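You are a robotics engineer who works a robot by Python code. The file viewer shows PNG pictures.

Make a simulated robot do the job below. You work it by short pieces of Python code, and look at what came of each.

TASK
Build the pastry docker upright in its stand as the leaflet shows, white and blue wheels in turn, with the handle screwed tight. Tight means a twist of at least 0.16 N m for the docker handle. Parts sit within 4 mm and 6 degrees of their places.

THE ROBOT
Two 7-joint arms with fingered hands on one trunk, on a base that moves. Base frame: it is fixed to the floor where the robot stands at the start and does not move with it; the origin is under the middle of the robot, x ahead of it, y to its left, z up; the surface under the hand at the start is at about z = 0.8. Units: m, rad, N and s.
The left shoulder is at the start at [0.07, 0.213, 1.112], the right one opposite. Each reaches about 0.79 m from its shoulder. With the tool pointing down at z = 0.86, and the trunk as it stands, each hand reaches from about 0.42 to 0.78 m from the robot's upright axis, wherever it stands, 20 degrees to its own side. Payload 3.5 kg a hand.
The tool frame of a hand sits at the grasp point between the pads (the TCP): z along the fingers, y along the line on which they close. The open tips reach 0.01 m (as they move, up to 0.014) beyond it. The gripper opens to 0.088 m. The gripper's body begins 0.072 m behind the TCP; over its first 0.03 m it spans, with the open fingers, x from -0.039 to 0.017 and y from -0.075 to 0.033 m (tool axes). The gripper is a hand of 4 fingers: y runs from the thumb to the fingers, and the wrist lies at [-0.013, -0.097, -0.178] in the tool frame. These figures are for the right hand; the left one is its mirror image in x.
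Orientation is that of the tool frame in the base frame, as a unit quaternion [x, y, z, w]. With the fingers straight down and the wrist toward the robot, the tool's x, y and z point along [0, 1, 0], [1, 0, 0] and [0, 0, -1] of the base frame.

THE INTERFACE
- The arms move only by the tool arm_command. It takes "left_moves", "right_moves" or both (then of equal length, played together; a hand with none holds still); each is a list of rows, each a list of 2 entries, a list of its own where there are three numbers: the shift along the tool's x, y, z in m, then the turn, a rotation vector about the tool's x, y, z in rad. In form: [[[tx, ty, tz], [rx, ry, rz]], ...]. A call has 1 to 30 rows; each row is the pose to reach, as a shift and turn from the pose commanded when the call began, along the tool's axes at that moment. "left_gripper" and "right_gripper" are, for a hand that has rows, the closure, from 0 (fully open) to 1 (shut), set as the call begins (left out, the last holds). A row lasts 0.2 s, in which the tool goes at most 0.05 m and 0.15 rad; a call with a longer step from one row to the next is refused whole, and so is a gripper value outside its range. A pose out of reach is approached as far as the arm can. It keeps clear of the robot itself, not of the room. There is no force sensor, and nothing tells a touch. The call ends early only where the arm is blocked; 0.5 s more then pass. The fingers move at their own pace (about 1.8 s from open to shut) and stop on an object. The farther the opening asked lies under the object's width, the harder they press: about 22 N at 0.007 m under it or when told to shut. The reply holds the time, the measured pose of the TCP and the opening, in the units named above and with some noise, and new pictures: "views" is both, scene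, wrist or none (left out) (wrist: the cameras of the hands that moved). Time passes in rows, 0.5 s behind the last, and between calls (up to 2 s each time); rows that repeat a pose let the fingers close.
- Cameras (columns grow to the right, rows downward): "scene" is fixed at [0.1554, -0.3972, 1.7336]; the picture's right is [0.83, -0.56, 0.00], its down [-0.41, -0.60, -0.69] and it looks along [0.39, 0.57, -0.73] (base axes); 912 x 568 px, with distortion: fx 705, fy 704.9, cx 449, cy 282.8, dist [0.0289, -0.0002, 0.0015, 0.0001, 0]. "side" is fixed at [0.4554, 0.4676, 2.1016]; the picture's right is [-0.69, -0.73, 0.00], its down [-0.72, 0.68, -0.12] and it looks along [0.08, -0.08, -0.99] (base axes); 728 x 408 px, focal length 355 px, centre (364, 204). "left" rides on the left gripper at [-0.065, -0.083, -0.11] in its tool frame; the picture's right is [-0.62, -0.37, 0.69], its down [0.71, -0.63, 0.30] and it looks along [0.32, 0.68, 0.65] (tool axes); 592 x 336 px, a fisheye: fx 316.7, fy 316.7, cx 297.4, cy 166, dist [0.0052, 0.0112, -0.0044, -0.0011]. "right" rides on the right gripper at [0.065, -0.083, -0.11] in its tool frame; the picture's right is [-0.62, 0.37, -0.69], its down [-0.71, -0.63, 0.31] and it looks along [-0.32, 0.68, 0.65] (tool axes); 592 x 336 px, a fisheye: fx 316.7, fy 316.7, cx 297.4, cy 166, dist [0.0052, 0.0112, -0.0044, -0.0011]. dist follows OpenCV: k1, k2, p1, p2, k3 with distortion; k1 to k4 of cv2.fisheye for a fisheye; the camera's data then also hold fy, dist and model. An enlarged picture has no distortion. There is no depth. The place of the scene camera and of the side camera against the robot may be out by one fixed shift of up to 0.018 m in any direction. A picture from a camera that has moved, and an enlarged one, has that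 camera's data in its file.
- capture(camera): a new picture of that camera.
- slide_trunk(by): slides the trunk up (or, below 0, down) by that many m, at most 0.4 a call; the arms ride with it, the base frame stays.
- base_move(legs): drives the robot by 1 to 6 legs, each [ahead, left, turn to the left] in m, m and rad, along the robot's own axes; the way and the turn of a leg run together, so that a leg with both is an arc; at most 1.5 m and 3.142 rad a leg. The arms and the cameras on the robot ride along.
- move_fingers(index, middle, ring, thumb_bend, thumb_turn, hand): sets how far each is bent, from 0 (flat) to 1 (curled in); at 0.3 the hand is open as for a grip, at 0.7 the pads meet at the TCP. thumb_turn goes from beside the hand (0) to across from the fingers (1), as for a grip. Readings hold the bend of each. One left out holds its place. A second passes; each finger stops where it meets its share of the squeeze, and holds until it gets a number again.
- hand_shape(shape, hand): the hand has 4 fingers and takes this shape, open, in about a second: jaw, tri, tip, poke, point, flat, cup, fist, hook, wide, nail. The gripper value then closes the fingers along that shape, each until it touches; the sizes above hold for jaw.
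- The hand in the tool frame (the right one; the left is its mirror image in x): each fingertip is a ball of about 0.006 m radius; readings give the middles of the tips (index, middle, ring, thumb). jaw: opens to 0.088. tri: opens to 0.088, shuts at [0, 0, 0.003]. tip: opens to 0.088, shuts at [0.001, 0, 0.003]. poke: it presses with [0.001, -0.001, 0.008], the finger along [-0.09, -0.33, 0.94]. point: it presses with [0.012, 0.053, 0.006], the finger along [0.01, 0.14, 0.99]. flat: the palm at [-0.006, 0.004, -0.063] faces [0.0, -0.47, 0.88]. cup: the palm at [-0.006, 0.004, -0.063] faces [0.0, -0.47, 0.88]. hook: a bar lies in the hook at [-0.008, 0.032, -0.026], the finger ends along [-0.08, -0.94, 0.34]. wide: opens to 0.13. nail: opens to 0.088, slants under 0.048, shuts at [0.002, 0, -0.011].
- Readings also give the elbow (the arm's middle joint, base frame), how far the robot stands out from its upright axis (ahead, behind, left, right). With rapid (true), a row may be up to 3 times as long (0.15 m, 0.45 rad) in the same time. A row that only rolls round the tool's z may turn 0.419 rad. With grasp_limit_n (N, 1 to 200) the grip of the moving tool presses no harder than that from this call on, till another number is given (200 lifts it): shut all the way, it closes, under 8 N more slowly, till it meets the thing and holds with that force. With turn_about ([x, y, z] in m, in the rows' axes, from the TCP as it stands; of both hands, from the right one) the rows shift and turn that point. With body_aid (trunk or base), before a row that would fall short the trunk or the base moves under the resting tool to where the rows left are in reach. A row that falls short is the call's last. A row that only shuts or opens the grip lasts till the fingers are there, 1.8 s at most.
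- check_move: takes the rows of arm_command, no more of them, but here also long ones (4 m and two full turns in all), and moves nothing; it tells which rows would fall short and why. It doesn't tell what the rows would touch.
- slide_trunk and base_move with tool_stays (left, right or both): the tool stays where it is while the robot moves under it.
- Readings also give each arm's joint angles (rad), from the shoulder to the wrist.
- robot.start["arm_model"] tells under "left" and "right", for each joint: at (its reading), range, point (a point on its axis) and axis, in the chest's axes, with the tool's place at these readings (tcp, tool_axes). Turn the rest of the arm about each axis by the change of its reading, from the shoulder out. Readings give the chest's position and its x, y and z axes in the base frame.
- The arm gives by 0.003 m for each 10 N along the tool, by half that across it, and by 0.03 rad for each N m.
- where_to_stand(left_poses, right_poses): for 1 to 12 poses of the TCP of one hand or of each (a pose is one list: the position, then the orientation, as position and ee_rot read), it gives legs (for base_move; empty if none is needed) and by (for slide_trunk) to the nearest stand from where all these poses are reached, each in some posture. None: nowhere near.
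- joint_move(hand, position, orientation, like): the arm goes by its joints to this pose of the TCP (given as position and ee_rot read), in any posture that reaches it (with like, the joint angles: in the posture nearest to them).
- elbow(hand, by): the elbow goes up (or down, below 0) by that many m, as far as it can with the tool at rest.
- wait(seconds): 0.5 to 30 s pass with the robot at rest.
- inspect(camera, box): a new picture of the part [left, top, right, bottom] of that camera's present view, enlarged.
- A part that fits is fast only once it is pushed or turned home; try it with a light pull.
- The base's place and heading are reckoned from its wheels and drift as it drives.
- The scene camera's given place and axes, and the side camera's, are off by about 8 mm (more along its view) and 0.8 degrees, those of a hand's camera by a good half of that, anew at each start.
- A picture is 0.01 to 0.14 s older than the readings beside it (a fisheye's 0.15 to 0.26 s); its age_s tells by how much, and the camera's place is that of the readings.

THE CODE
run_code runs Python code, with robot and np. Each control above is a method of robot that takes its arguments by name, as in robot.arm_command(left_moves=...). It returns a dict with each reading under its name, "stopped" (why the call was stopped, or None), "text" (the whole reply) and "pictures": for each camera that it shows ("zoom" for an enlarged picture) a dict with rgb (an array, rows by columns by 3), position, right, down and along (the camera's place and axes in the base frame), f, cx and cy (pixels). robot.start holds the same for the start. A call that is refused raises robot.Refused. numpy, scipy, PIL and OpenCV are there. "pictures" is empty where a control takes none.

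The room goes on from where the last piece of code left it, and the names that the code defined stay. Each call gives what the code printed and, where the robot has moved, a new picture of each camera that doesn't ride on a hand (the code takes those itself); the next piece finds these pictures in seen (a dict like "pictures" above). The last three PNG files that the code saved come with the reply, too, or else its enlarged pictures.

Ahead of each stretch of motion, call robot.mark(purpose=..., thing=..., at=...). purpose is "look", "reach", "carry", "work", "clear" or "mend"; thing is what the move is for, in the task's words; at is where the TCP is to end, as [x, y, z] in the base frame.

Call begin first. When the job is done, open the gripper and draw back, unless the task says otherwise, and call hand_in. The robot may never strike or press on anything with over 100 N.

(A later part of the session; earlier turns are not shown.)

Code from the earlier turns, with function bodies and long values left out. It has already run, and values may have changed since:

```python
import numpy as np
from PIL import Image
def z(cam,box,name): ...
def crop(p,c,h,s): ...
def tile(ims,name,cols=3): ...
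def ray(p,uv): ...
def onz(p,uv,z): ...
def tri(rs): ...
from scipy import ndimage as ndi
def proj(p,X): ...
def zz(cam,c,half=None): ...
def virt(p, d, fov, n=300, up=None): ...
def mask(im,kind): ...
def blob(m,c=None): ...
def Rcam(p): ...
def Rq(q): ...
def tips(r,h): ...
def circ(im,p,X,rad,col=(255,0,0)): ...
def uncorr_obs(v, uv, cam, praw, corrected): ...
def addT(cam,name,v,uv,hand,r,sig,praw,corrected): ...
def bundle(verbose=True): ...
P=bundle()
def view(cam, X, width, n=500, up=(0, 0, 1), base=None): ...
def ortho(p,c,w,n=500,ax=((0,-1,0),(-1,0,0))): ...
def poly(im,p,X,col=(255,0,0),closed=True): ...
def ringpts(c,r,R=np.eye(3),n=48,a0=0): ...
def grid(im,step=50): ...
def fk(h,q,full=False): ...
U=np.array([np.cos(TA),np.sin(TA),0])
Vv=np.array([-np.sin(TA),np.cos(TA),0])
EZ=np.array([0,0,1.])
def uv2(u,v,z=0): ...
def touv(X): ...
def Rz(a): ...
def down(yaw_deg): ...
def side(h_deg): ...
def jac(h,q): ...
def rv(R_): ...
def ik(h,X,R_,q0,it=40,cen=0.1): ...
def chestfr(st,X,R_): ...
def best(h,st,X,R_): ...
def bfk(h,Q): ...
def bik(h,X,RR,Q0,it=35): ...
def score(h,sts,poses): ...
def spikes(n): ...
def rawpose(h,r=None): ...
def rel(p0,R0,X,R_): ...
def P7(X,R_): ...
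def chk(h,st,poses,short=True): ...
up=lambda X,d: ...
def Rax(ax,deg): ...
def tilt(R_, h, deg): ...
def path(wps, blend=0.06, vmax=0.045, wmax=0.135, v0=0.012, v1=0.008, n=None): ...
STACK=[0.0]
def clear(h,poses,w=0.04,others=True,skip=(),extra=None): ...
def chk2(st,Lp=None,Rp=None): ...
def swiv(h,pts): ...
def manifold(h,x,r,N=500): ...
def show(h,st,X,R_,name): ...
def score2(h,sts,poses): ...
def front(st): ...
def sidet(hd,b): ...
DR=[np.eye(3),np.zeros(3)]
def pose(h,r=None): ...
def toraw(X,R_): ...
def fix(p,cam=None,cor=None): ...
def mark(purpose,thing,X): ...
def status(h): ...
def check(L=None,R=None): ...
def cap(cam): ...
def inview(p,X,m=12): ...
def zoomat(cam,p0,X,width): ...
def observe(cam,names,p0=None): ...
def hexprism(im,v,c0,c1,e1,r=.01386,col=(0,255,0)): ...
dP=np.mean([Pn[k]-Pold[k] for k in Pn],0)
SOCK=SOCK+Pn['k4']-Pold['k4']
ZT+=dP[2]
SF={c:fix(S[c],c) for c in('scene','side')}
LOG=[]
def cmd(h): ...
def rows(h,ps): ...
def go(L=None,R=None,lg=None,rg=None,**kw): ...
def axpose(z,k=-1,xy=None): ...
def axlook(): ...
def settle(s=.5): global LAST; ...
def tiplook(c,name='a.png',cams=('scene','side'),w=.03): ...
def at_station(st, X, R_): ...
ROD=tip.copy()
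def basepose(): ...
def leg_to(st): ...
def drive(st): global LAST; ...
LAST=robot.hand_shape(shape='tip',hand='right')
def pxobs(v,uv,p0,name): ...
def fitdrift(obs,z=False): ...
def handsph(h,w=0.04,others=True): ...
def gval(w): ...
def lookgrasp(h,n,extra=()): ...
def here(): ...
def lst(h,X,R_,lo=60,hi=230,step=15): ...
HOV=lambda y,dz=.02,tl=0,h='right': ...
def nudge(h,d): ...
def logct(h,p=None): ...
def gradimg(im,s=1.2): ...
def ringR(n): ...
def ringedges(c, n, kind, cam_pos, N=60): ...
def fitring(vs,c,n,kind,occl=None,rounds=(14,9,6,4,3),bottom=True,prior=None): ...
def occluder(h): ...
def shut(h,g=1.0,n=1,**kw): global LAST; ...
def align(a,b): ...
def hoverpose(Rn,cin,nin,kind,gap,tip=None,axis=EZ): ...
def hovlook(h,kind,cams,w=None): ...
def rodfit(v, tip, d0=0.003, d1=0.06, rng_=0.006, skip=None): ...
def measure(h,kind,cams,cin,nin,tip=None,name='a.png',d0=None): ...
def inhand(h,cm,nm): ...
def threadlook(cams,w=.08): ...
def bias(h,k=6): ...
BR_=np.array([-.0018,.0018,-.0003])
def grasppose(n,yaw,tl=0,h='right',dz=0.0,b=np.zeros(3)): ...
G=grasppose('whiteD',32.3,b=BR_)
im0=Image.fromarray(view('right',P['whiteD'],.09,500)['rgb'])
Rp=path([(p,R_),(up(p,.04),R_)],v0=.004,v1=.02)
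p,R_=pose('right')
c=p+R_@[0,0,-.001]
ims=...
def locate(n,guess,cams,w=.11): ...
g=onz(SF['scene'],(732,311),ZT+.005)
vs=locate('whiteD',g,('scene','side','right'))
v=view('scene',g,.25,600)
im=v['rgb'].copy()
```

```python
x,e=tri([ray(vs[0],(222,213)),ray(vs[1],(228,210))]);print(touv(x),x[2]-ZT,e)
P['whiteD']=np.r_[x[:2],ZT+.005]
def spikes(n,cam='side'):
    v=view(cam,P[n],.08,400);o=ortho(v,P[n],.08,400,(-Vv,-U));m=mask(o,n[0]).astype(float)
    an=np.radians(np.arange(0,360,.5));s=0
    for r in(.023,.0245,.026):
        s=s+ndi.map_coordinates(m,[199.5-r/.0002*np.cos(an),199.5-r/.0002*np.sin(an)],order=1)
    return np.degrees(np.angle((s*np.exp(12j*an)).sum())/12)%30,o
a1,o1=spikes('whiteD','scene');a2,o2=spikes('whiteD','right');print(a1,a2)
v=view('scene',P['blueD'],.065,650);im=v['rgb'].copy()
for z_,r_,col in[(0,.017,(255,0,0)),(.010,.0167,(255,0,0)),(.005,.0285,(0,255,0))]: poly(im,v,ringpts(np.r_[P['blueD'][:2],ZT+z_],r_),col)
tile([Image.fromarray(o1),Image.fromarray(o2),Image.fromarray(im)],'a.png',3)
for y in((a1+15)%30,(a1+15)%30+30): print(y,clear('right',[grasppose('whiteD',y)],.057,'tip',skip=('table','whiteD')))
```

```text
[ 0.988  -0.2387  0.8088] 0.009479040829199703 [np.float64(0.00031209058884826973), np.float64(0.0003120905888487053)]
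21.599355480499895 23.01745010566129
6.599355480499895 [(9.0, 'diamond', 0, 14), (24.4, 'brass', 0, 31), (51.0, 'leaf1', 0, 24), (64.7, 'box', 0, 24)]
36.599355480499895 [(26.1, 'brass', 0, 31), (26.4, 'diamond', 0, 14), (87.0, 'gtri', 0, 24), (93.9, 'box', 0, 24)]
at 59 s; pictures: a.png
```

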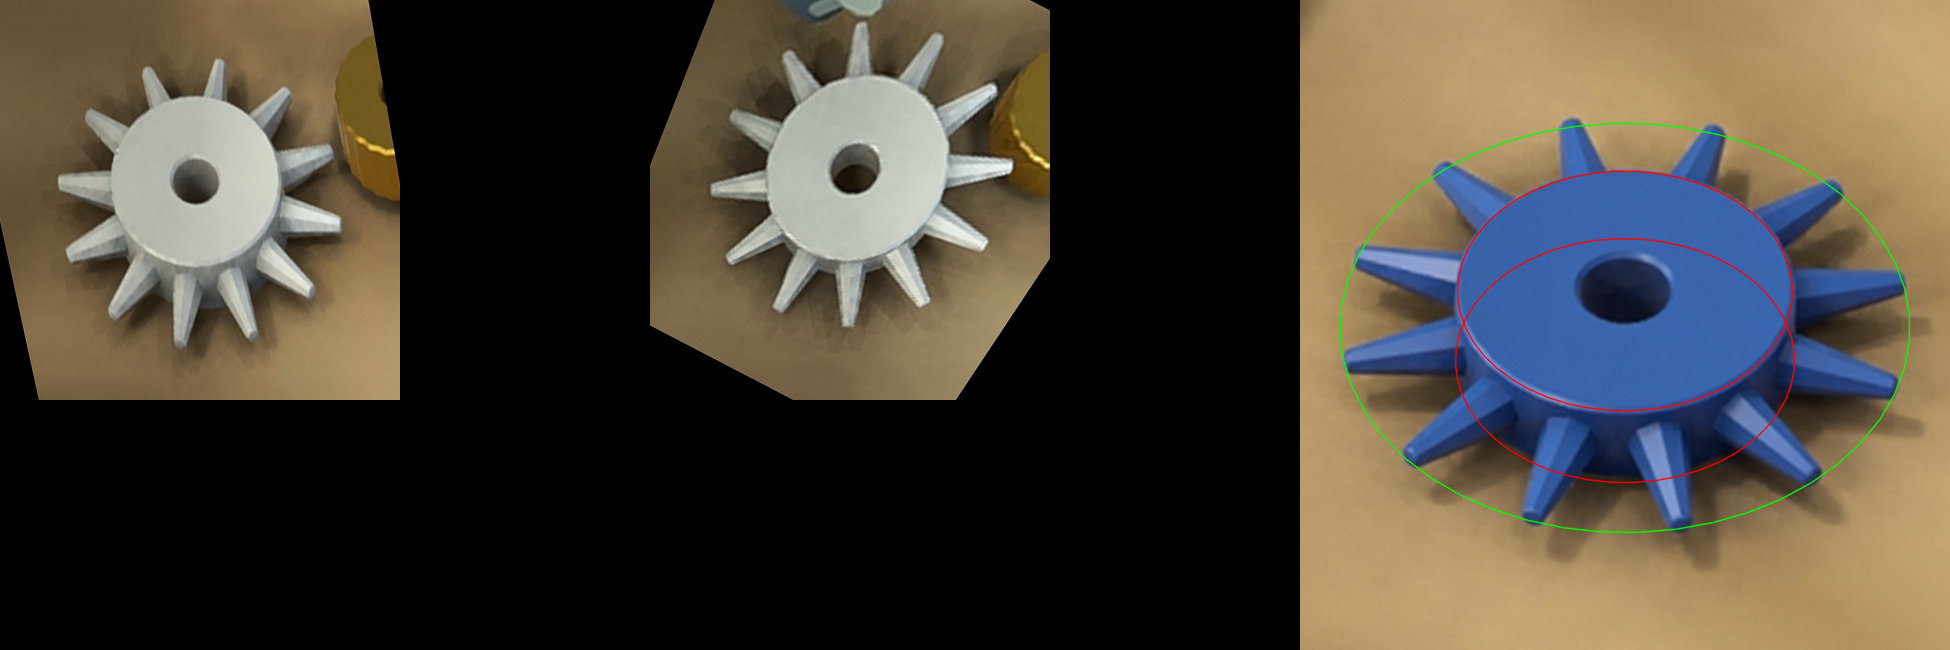

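```python
def grasppose(n,yaw,tl=0,h='right',dz=0.0,b=np.zeros(3),pitch=-1.5):
    R_=tilt(down(yaw),h,tl)@Rax((1,0,0),pitch);return np.r_[P[n][:2],ZT+.0048+dz]-R_[:,2]*.0027-b,R_
BR_=np.array([-.0017,.0008,-.0003])
G=grasppose('whiteD',37,b=BR_);c=cmd('right')
mark('mend','white wheel',G[0])
Rp=path([c,(up(G[0],.035),G[1],.02),G],v0=.008,v1=.003,n=8);print(len(Rp))
shut('right',gval(.058));go(R=Rp);settle()
lookgrasp('right','whiteD',('side','scene'))
```

```text
8
t 60.0 w 0.0627 [[-0.0003, 0.0348, 0.0043], [0.0006, -0.0361, 0.003]] None z 0.0487
t 62.0 n 8 err mm [-1.2  1.   2.6] deg [ 0.19 -0.03 -0.03]
right uvz [ 0.9885 -0.2387  0.8097] w 0.0628 swiv 127 q [ 1.64  0.63  1.02  0.96  0.5  -0.15 -1.23] margin 0.93
tips [[0.0001, 0.0348, 0.0025], [-0.0081, -0.0028, -0.0391], [-0.0206, -0.0059, -0.0456], [-0.0004, -0.0358, 0.0017]] height mm [8.2 7.2] part in tool mm [ 0.3 -0.2  4.8]
at 63 s; pictures: scene, side, a.png
```

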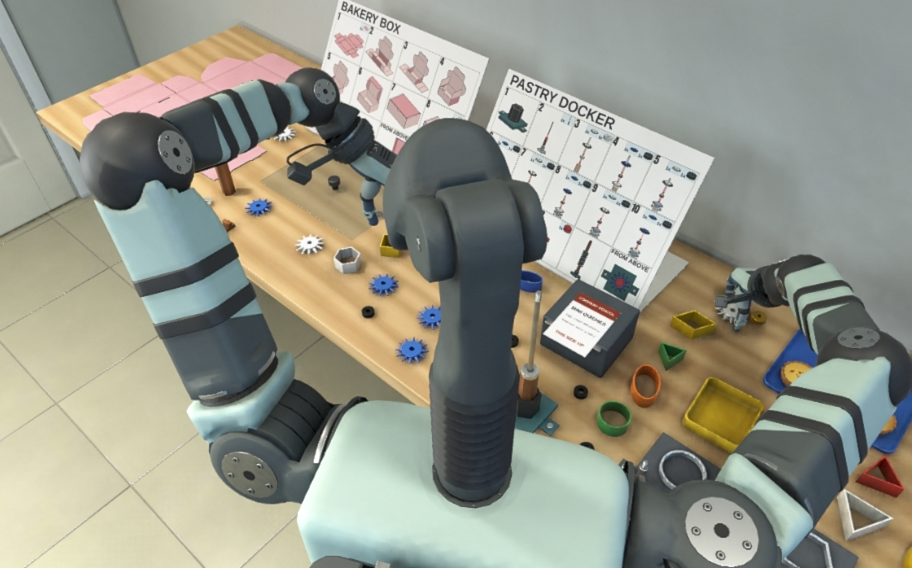

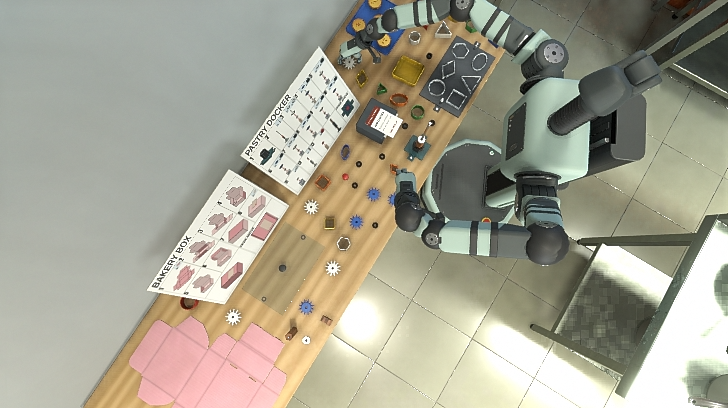

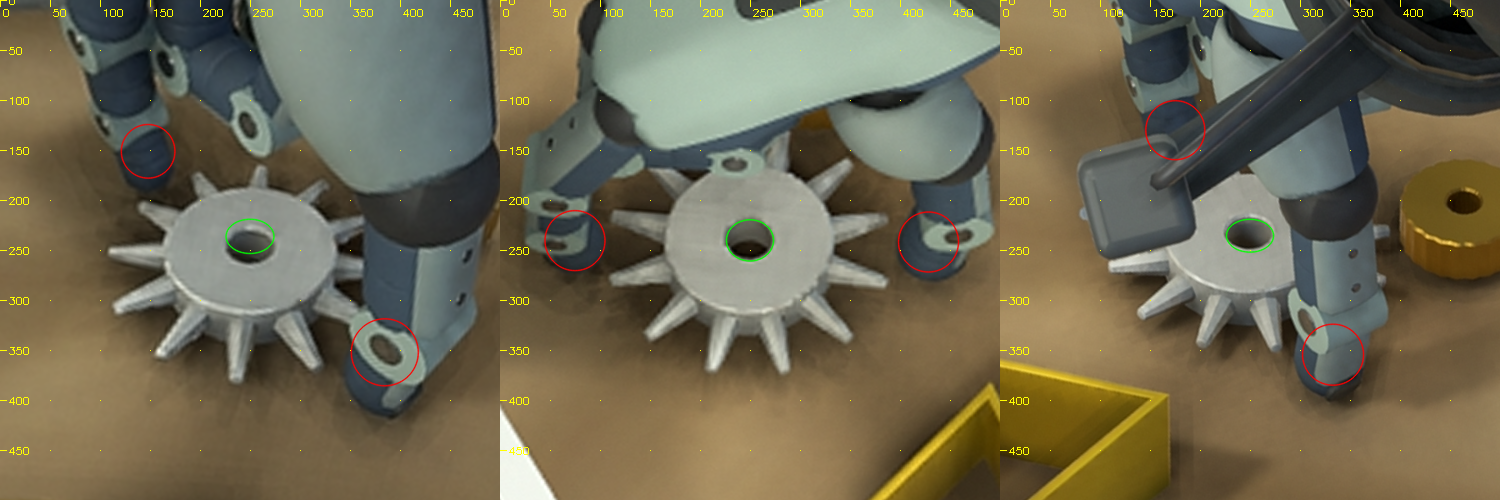

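```python
shut('right',1.0,6,grasp_limit_n=4)
tile([Image.fromarray(view(cam,P['whiteD'],.09,500)['rgb']) for cam in('right','side','scene')],'a.png',3)
```

```text
t 65.0 w 0.0233 [[-0.0018, 0.0195, 0.005], [-0.0008, -0.0284, 0.0039]] None z 0.01
at 65 s; pictures: scene, side, a.png
```

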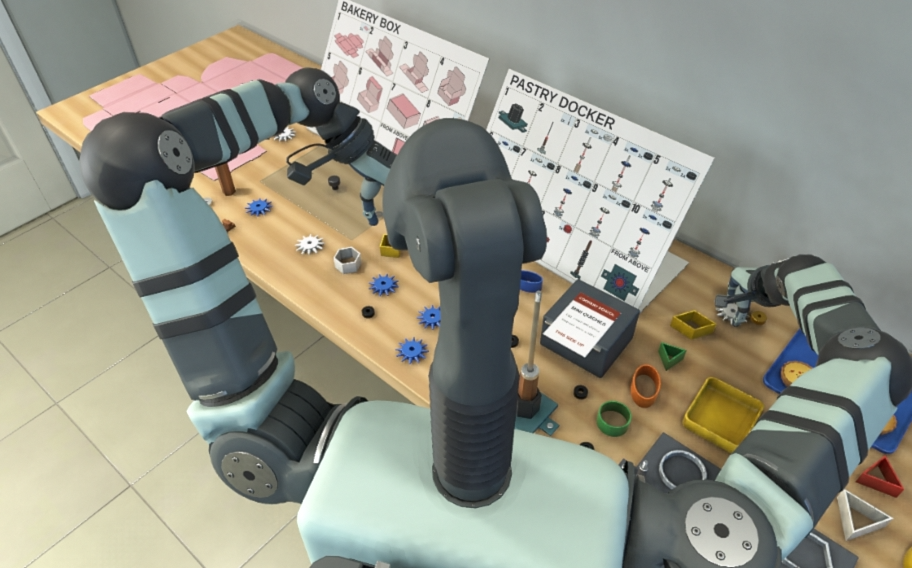

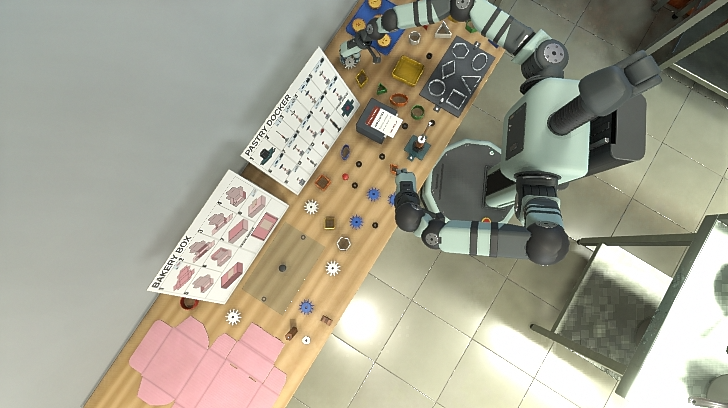

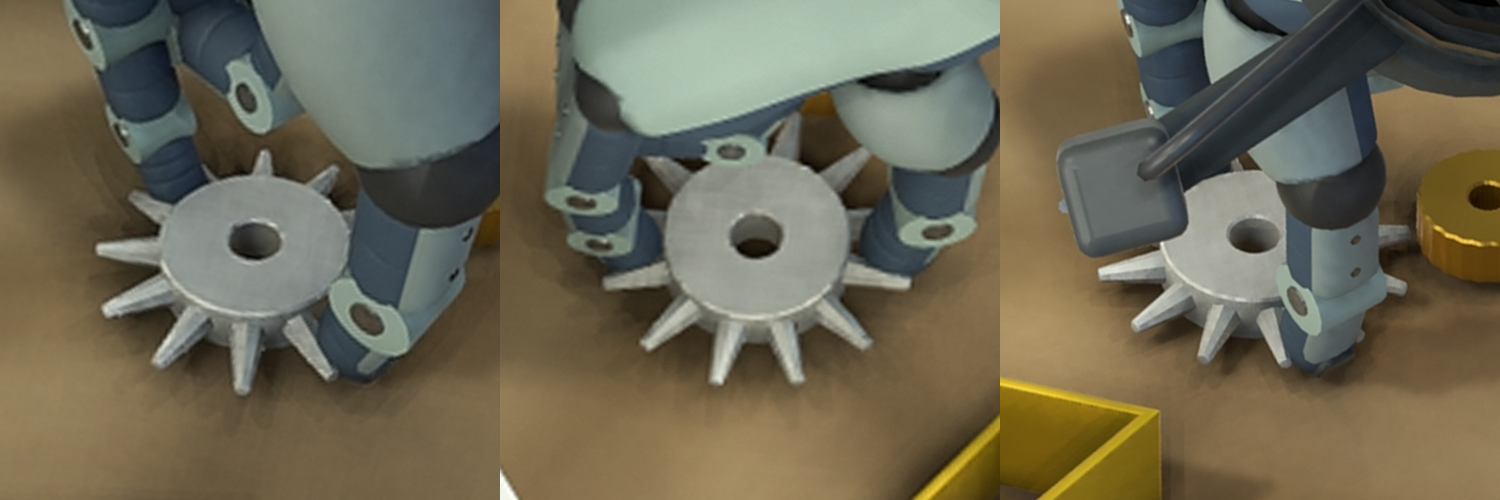

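```python
print(LAST['right_bend'])
settle(1.0);print(LAST['right_gripper_width'],LAST['right_fingertips'],LAST['right_bend'],pose('right')[0][2]-ZT)
tile([Image.fromarray(view(cam,P['whiteD'],.075,600)['rgb']) for cam in('right','side','scene')],'a.png',3)
```

```text
[0.55, 0.93, 0.95, 0.53, 1.0]
0.0227 [[0.0006, 0.012, 0.0049], [-0.0071, -0.0034, -0.0443], [-0.0212, -0.0061, -0.0501], [-0.0001, -0.0316, 0.0026]] [0.62, 0.96, 0.97, 0.49, 1.0] 0.011752009879418823
at 66 s; pictures: scene, side, a.png
```

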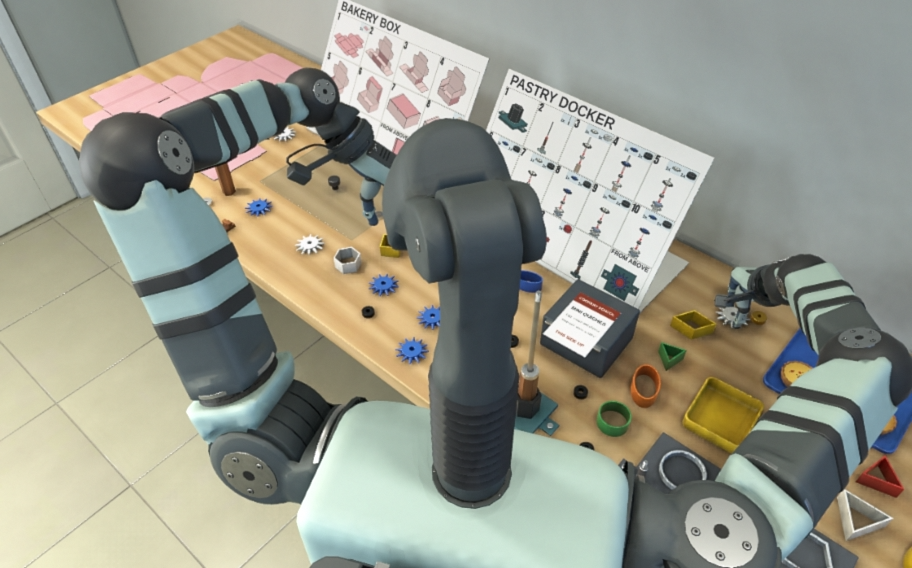

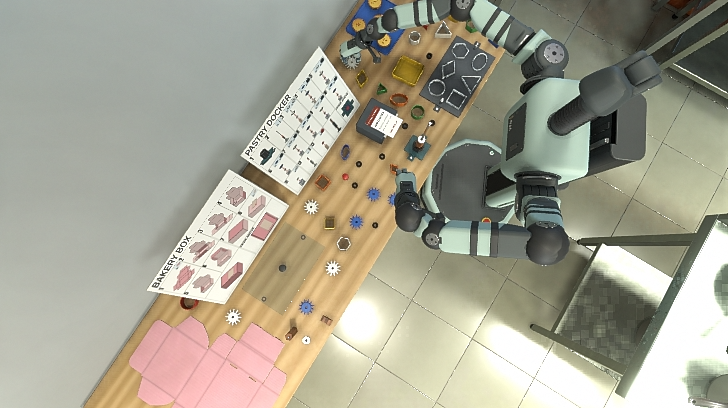

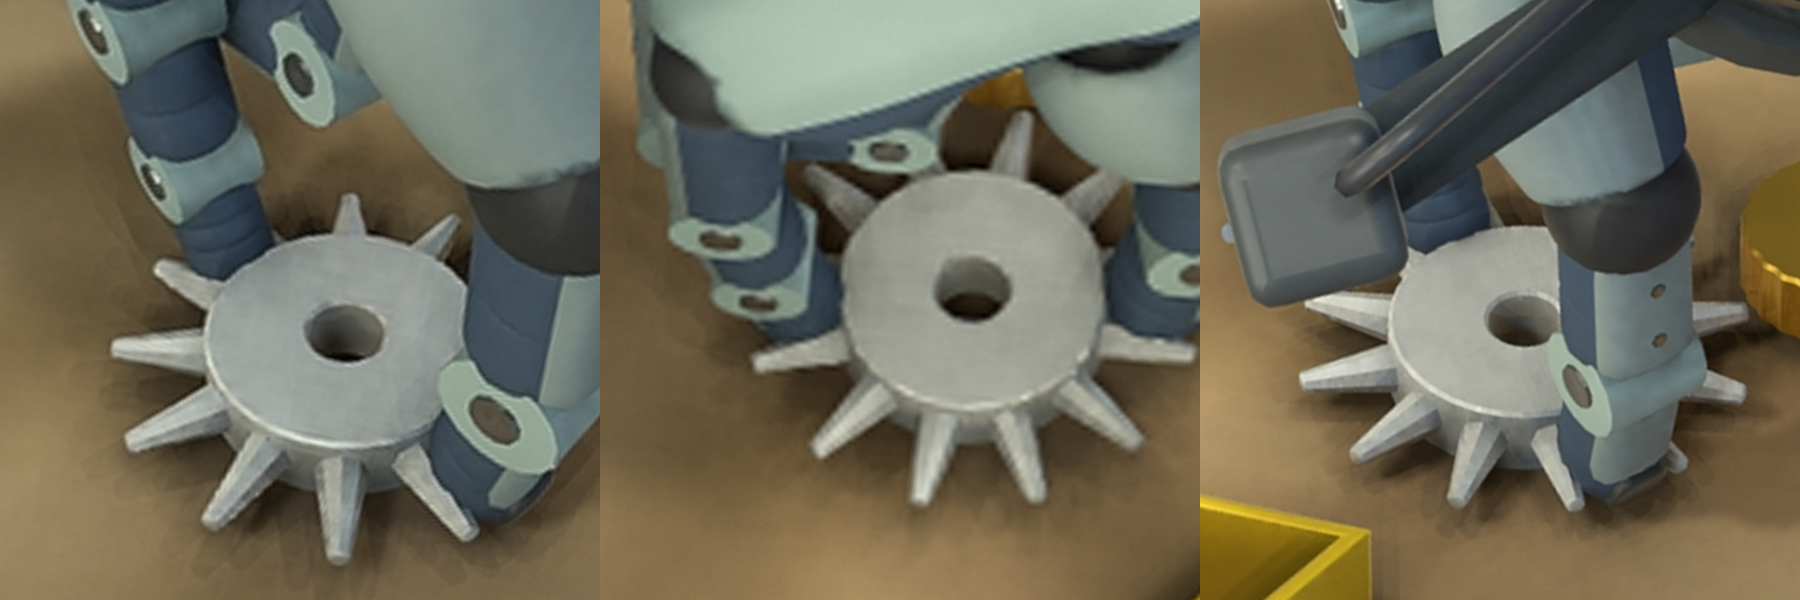

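```python
shut('right',gval(.031),4,grasp_limit_n=200);print(LAST['right_bend'])
settle(1.0);print(LAST['right_gripper_width'],LAST['right_fingertips'],LAST['right_bend'],pose('right')[0][2]-ZT)
tile([Image.fromarray(view(cam,P['whiteD'],.085,600)['rgb']) for cam in('right','side','scene')],'a.png',3)
```

```text
t 67.7 w 0.0304 [[-0.0001, 0.0214, 0.0035], [0.0, -0.0195, 0.0018]] None z 0.0114
[0.56, 0.97, 0.98, 0.56, 1.0]
0.0282 [[-0.0012, 0.0222, 0.0041], [-0.0071, -0.0027, -0.0417], [-0.0216, -0.005, -0.0489], [0.0001, -0.0214, 0.0026]] [0.54, 0.95, 0.97, 0.57, 1.0] 0.011752009879418823
at 69 s; pictures: scene, side, a.png
```

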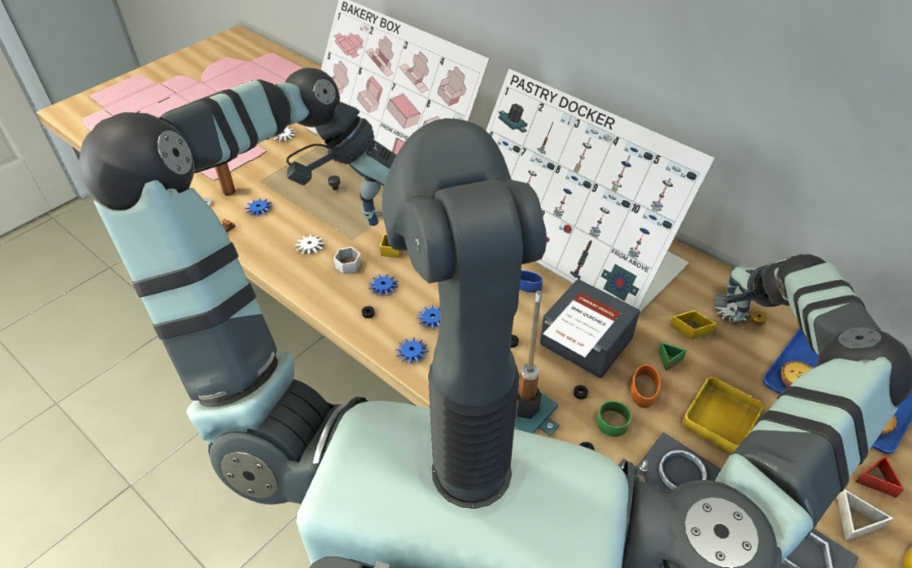

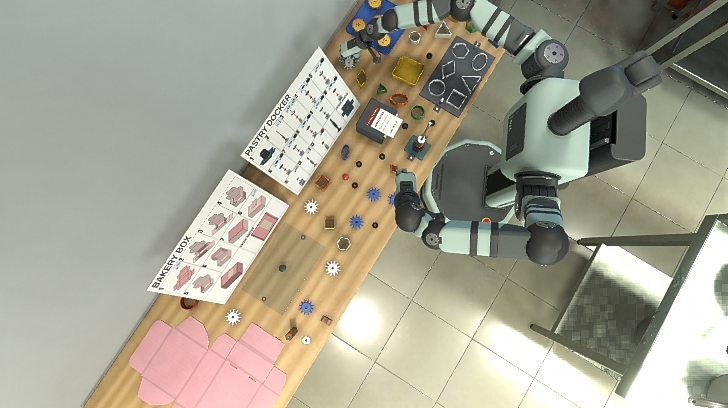

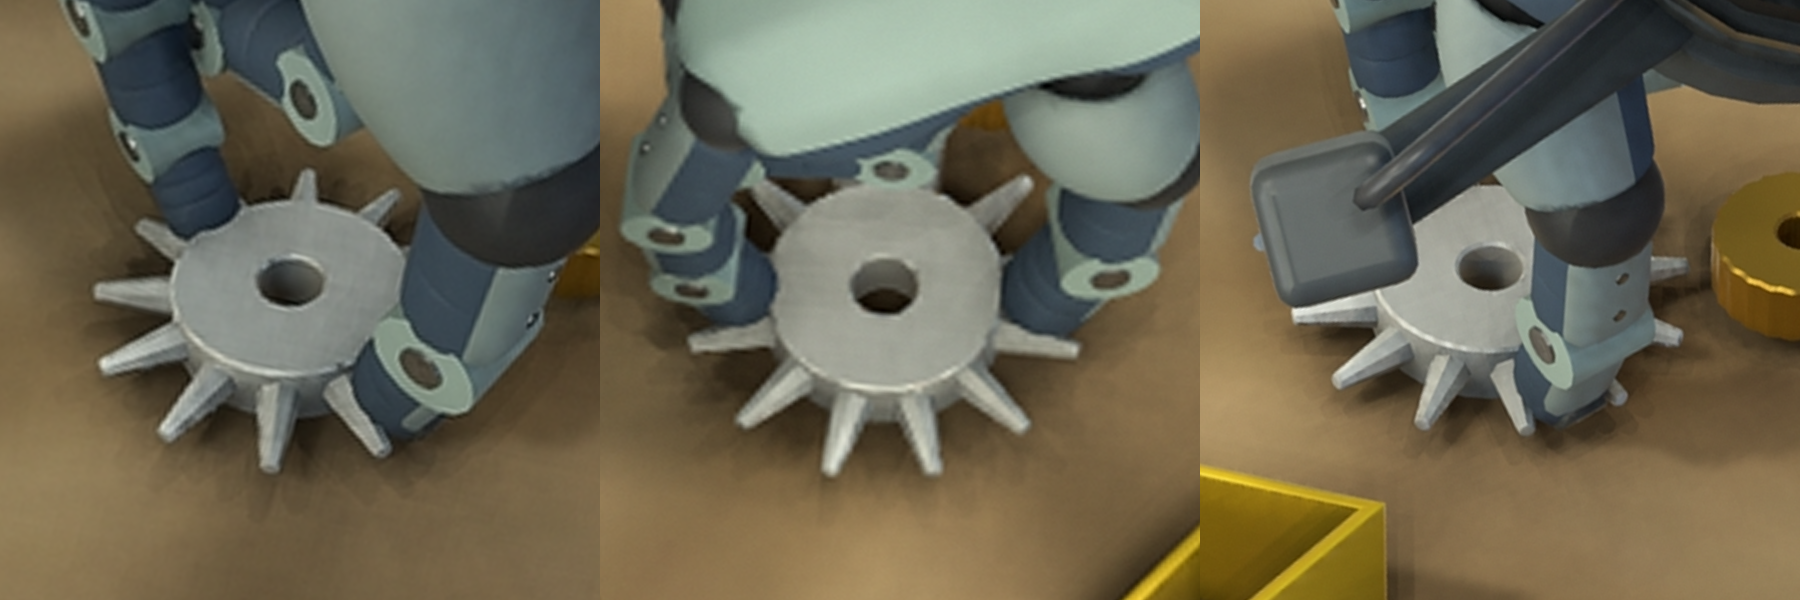

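```python
p,R_=cmd('right');Rp=[(up(p,d),R_) for d in(.003,.007,.013,.022)]
mark('carry','white wheel',up(ROD,.02));go(R=Rp);settle();print(LAST['right_gripper_width'],LAST['right_fingertips'])
p,R_=pose('right');c=p+R_@[0,0,.001]
vs=[view(cam,c,.085,600) for cam in('right','side','scene')]
tile([Image.fromarray(grid(v['rgb'])) for v in vs],'a.png',3)
```

```text
t 70.7 n 4 err mm [-1.5  2.   0.8] deg [ 0.08  0.01 -0.03]
right uvz [ 0.9885 -0.2376  0.8299] w 0.0288 swiv 127 q [ 1.69  0.64  1.02  0.99  0.53 -0.16 -1.22] margin 0.93
0.0288 [[-0.0003, 0.021, 0.0041], [-0.007, -0.0029, -0.0402], [-0.0216, -0.0058, -0.0476], [0.0002, -0.0226, 0.0022]]
at 71 s; pictures: scene, side, a.png
```

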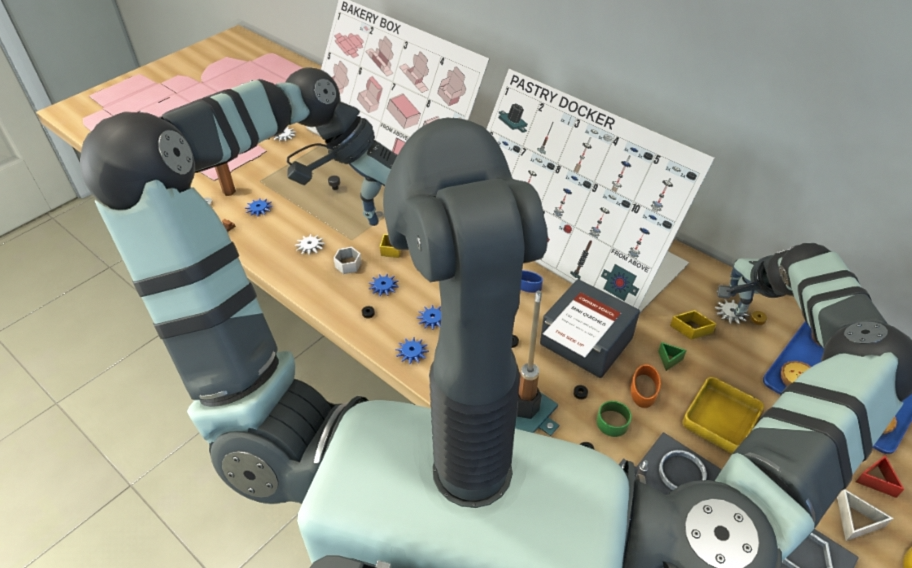

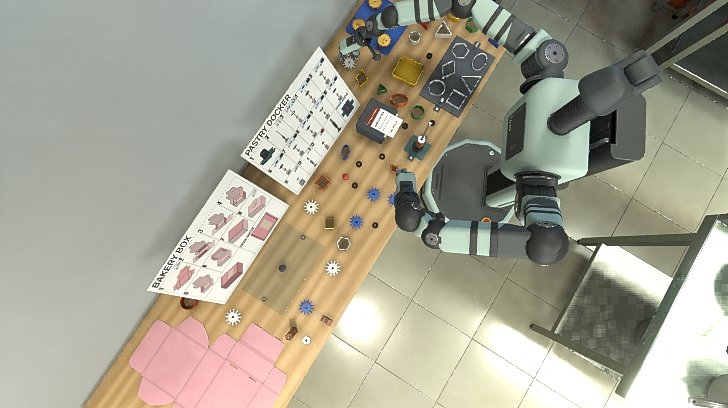

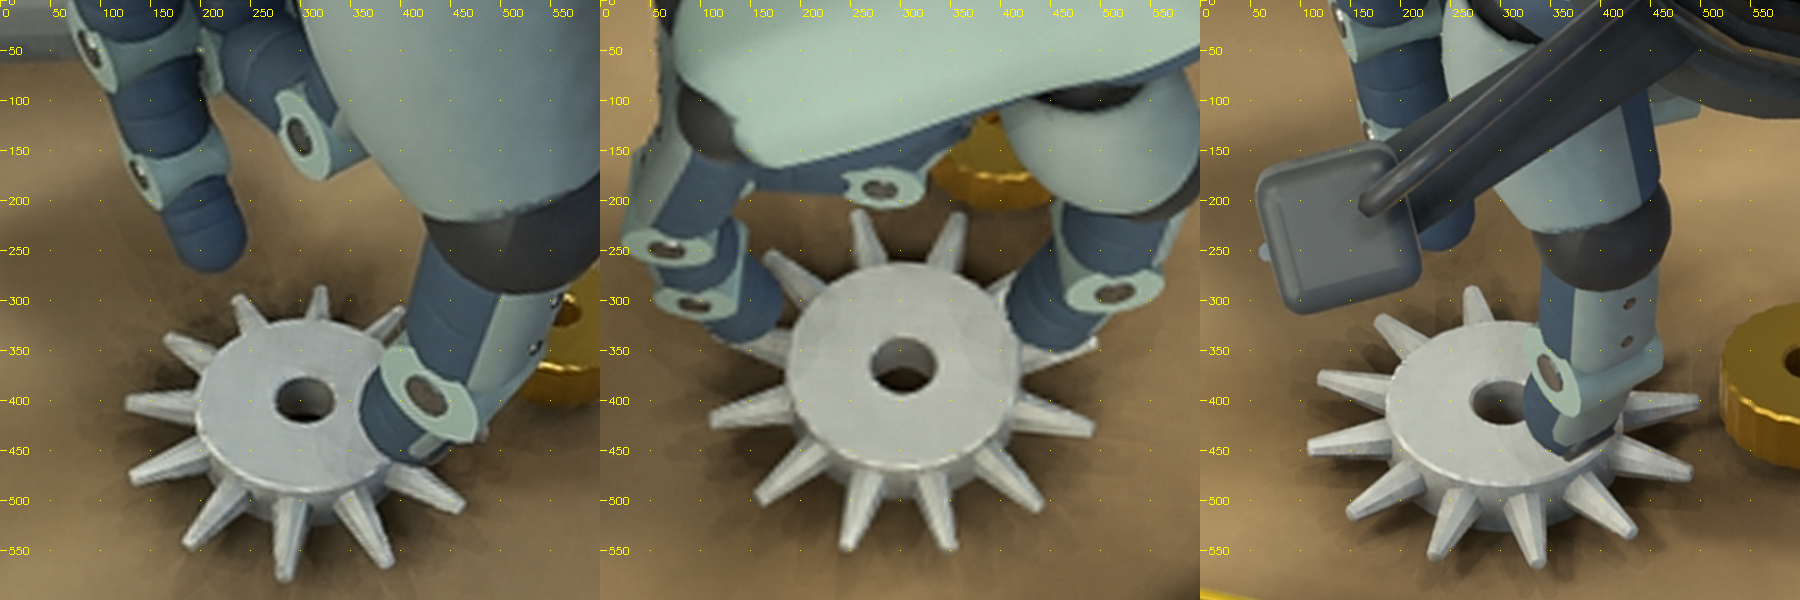

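```python
x,e=tri([ray(vs[1],(304,365)),ray(vs[2],(299,402))]);print(touv(x),x[2]-ZT,e)
x=onz(vs[1],(304,365),ZT+.0096);print(touv(x))
P['whiteD']=np.r_[x[:2],ZT+.005]
for uv in[(110,416),(158,501),(248,548),(354,547),(441,509),(494,429)]:
    d=touv(onz(vs[1],uv,ZT+.0052)-P['whiteD']);print(round(np.degrees(np.arctan2(d[1],d[0]))%30,1),round(np.hypot(*d[:2])*1e3,1),end=' | ')
print([ (np.round((l[2][0]-l[1][0])*1e3,1)) for l in LOG[-5:]])
```

```text
[ 0.9875 -0.2373  0.8098] 0.010498410649465661 [np.float64(0.00024062580827294557), np.float64(0.00024062580827309505)]
[ 0.988  -0.2379  0.8089]
19.4 28.5 | 20.8 28.7 | 21.1 28.5 | 22.1 28.1 | 20.3 28.7 | 20.9 28.4 | [array([-1. ,  0.8, -1. ]), array([-1.6, -0.2,  1.2]), array([-1.6,  1.6,  1. ]), array([-1.2,  1. ,  2.6]), array([-1.5,  2. ,  0.8])]
at 71 s; pictures: none, as the robot has not moved
```

```python
BR_=np.array([-.0013,.0013,.0012])
G=grasppose('whiteD',35.8,b=BR_);c=cmd('right');print(G[0][2]-ZT)
mark('mend','white wheel',G[0])
shut('right',gval(.056))
go(R=[(up(G[0],d),G[1]) for d in(.014,.007,.002,0)]);settle()
ims=[Image.fromarray(view(cam,P['whiteD'],.085,500)['rgb']) for cam in('right','side')]
print(LAST['right_fingertips'])
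shut('right',gval(.037),3);settle();print(LAST['right_fingertips'],pose('right')[0][2]-ZT)
tile(ims+[Image.fromarray(view(cam,P['whiteD'],.085,500)['rgb']) for cam in('right','side')],'a.png',2)
```

```text
0.006299074777434077
t 72.1 w 0.0583 [[-0.0004, 0.0328, 0.0043], [0.0003, -0.0351, 0.0029]] None z 0.0309
t 73.4 n 4 err mm [-1.   2.2  3.1] deg [0.09 0.02 0.19]
right uvz [ 0.9885 -0.2372  0.8087] w 0.0582 swiv 128 q [ 1.64  0.62  1.01  0.96  0.5  -0.14 -1.2 ] margin 0.93
[[-0.0004, 0.0328, 0.0043], [-0.007, -0.0029, -0.0402], [-0.0216, -0.0058, -0.0476], [-0.0005, -0.0348, 0.0022]]
t 76.0 w 0.0377 [[-0.0001, 0.0192, 0.0036], [-0.0003, -0.0313, 0.002]] None z 0.0101
[[-0.0001, 0.0192, 0.0036], [-0.0072, -0.0034, -0.045], [-0.0209, -0.0064, -0.0504], [0.0003, -0.026, 0.0012]] 0.009352009879418755
at 76 s; pictures: scene, side, a.png
```

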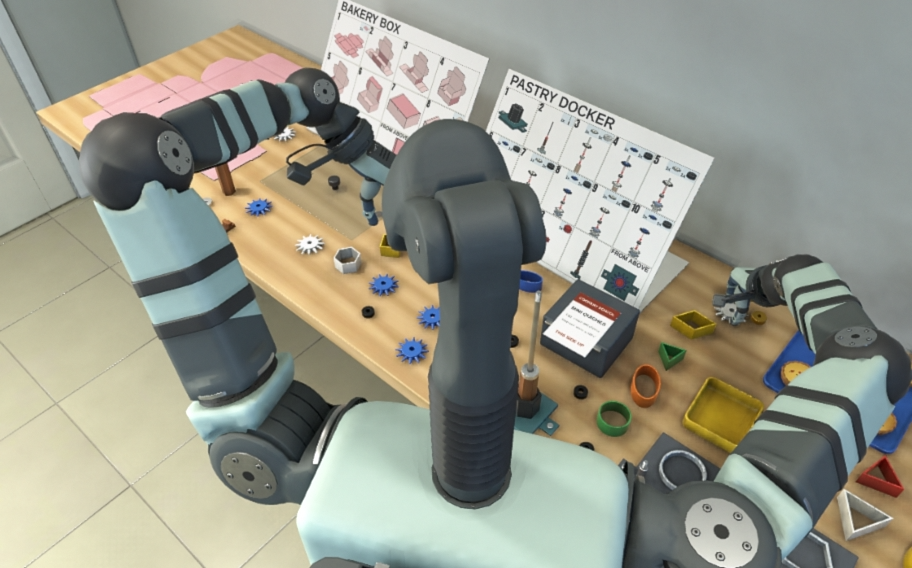

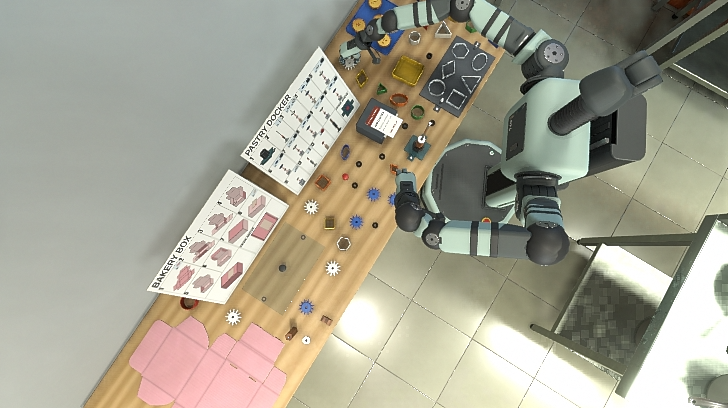

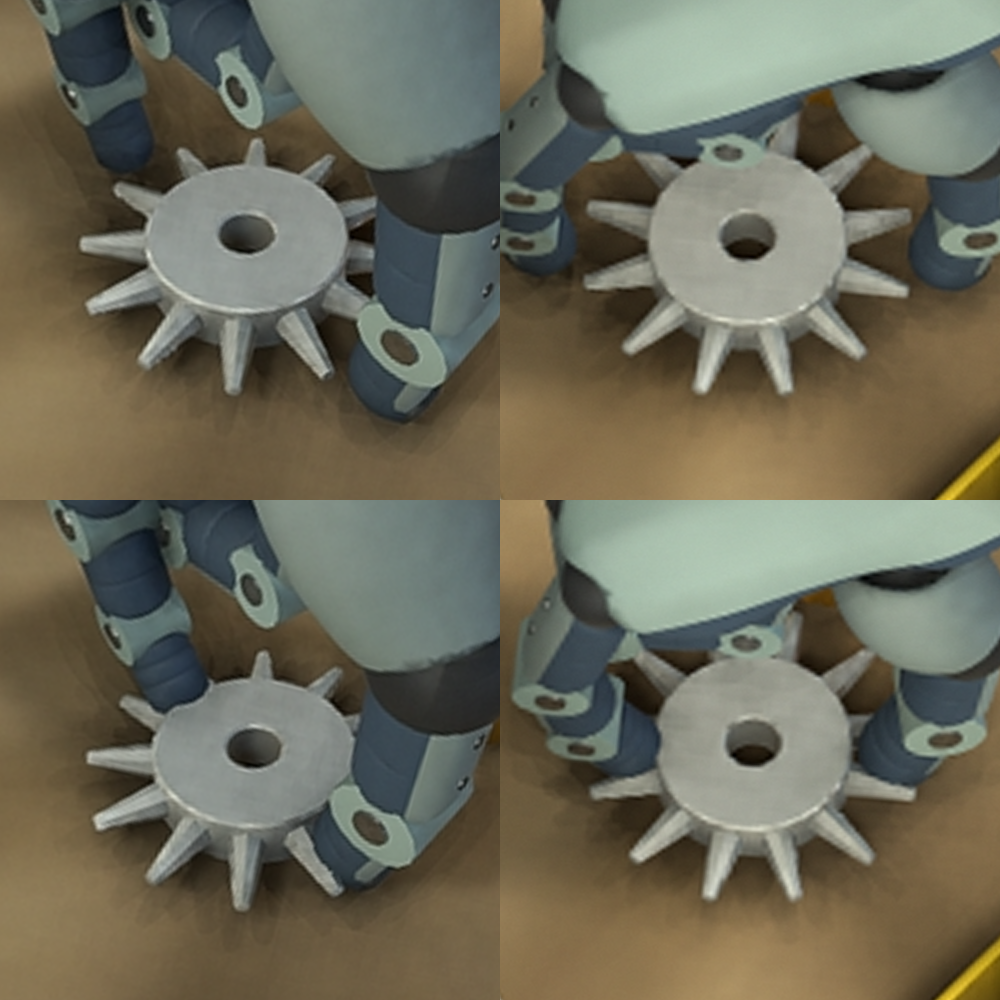

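```python
go(R=nudge('right',[0,0,.0015])*3);settle();print(LAST['right_gripper_width'],LAST['right_fingertips'],pose('right')[0][2]-ZT)
tile([Image.fromarray(view(cam,P['whiteD'],.085,500)['rgb']) for cam in('right','side','scene')],'a.png',3)
```

```text
t 77.6 n 3 err mm [-1.   2.7  1.9] deg [ 0.3  -0.06  0.19]
right uvz [ 0.9886 -0.2367  0.809 ] w 0.036 swiv 128 q [ 1.64  0.63  1.01  0.97  0.49 -0.13 -1.2 ] margin 0.94
0.0368 [[0.0, 0.0231, 0.0028], [-0.0067, -0.0043, -0.0412], [-0.0212, -0.0064, -0.0472], [0.0003, -0.026, 0.0012]] 0.009552009879418843
at 78 s; pictures: scene, side, a.png
```

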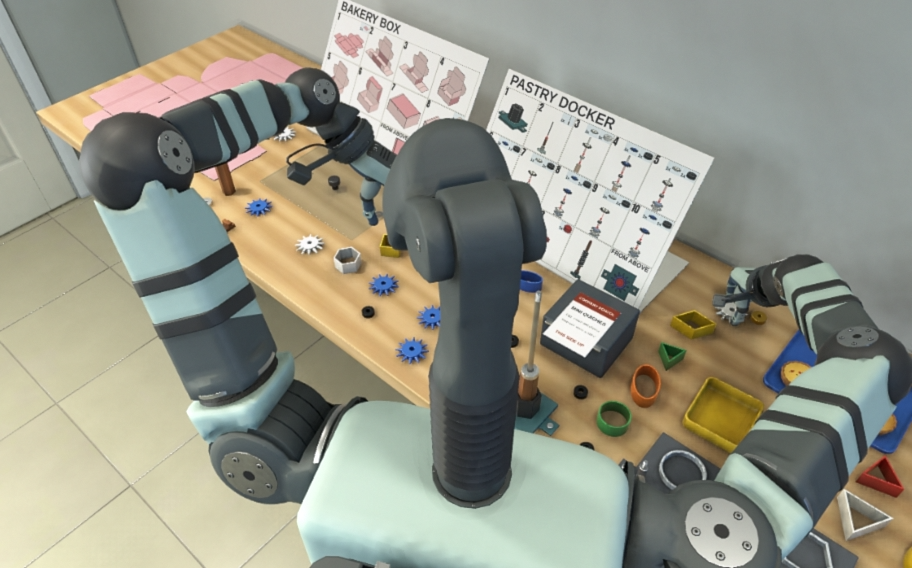

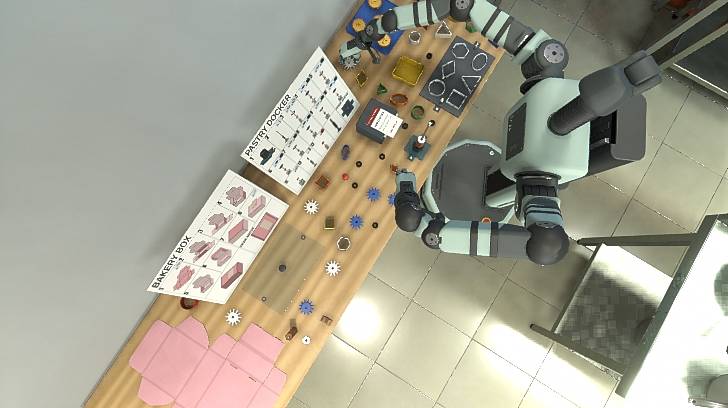

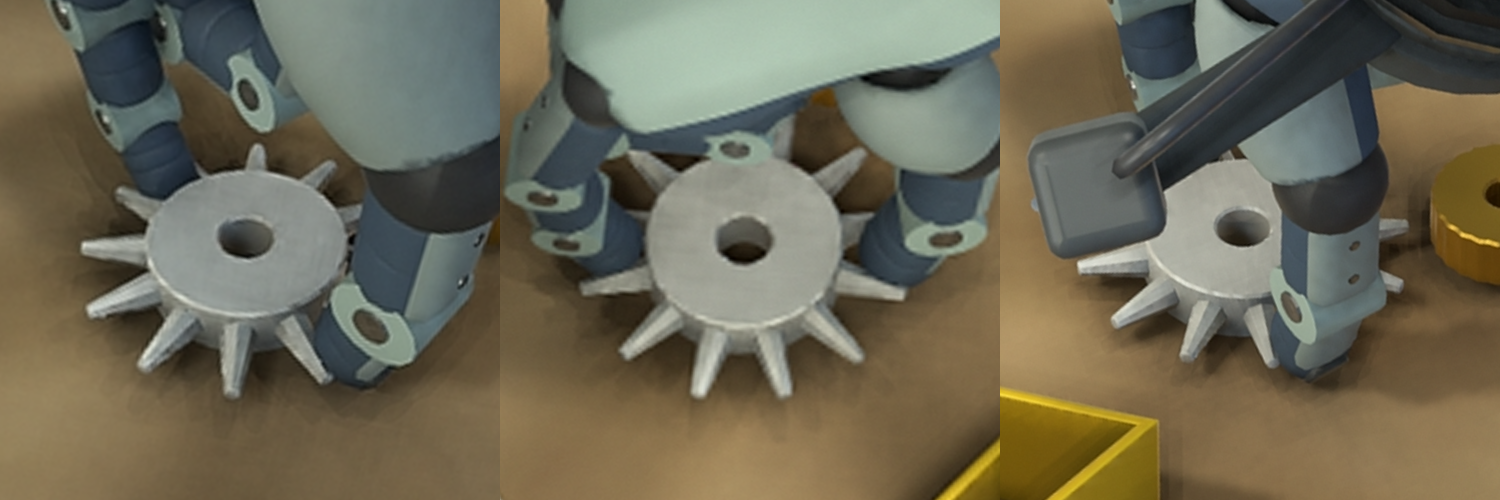

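```python
p,R_=cmd('right');Rp=[(up(p,d),R_) for d in(.003,.007,.013,.022)]
mark('carry','white wheel',up(ROD,.02));go(R=Rp);settle();print(LAST['right_gripper_width'],LAST['right_fingertips'])
p,R_=pose('right');c=p+R_@[0,0,.001]
vs=[view(cam,c,.085,600) for cam in('right','side','scene')]
tile([Image.fromarray(grid(v['rgb'])) for v in vs],'a.png',3)
```

```text
t 79.3 n 4 err mm [-1.   0.6 -0.3] deg [0.13 0.13 0.19]
right uvz [ 0.9881 -0.2387  0.8288] w 0.0379 swiv 126 q [ 1.69  0.65  1.03  1.01  0.55 -0.13 -1.21] margin 0.92
0.0379 [[-0.0006, 0.0252, 0.0028], [-0.0067, -0.0046, -0.0399], [-0.0211, -0.0062, -0.0457], [0.0003, -0.026, 0.0012]]
at 80 s; pictures: scene, side, a.png
```

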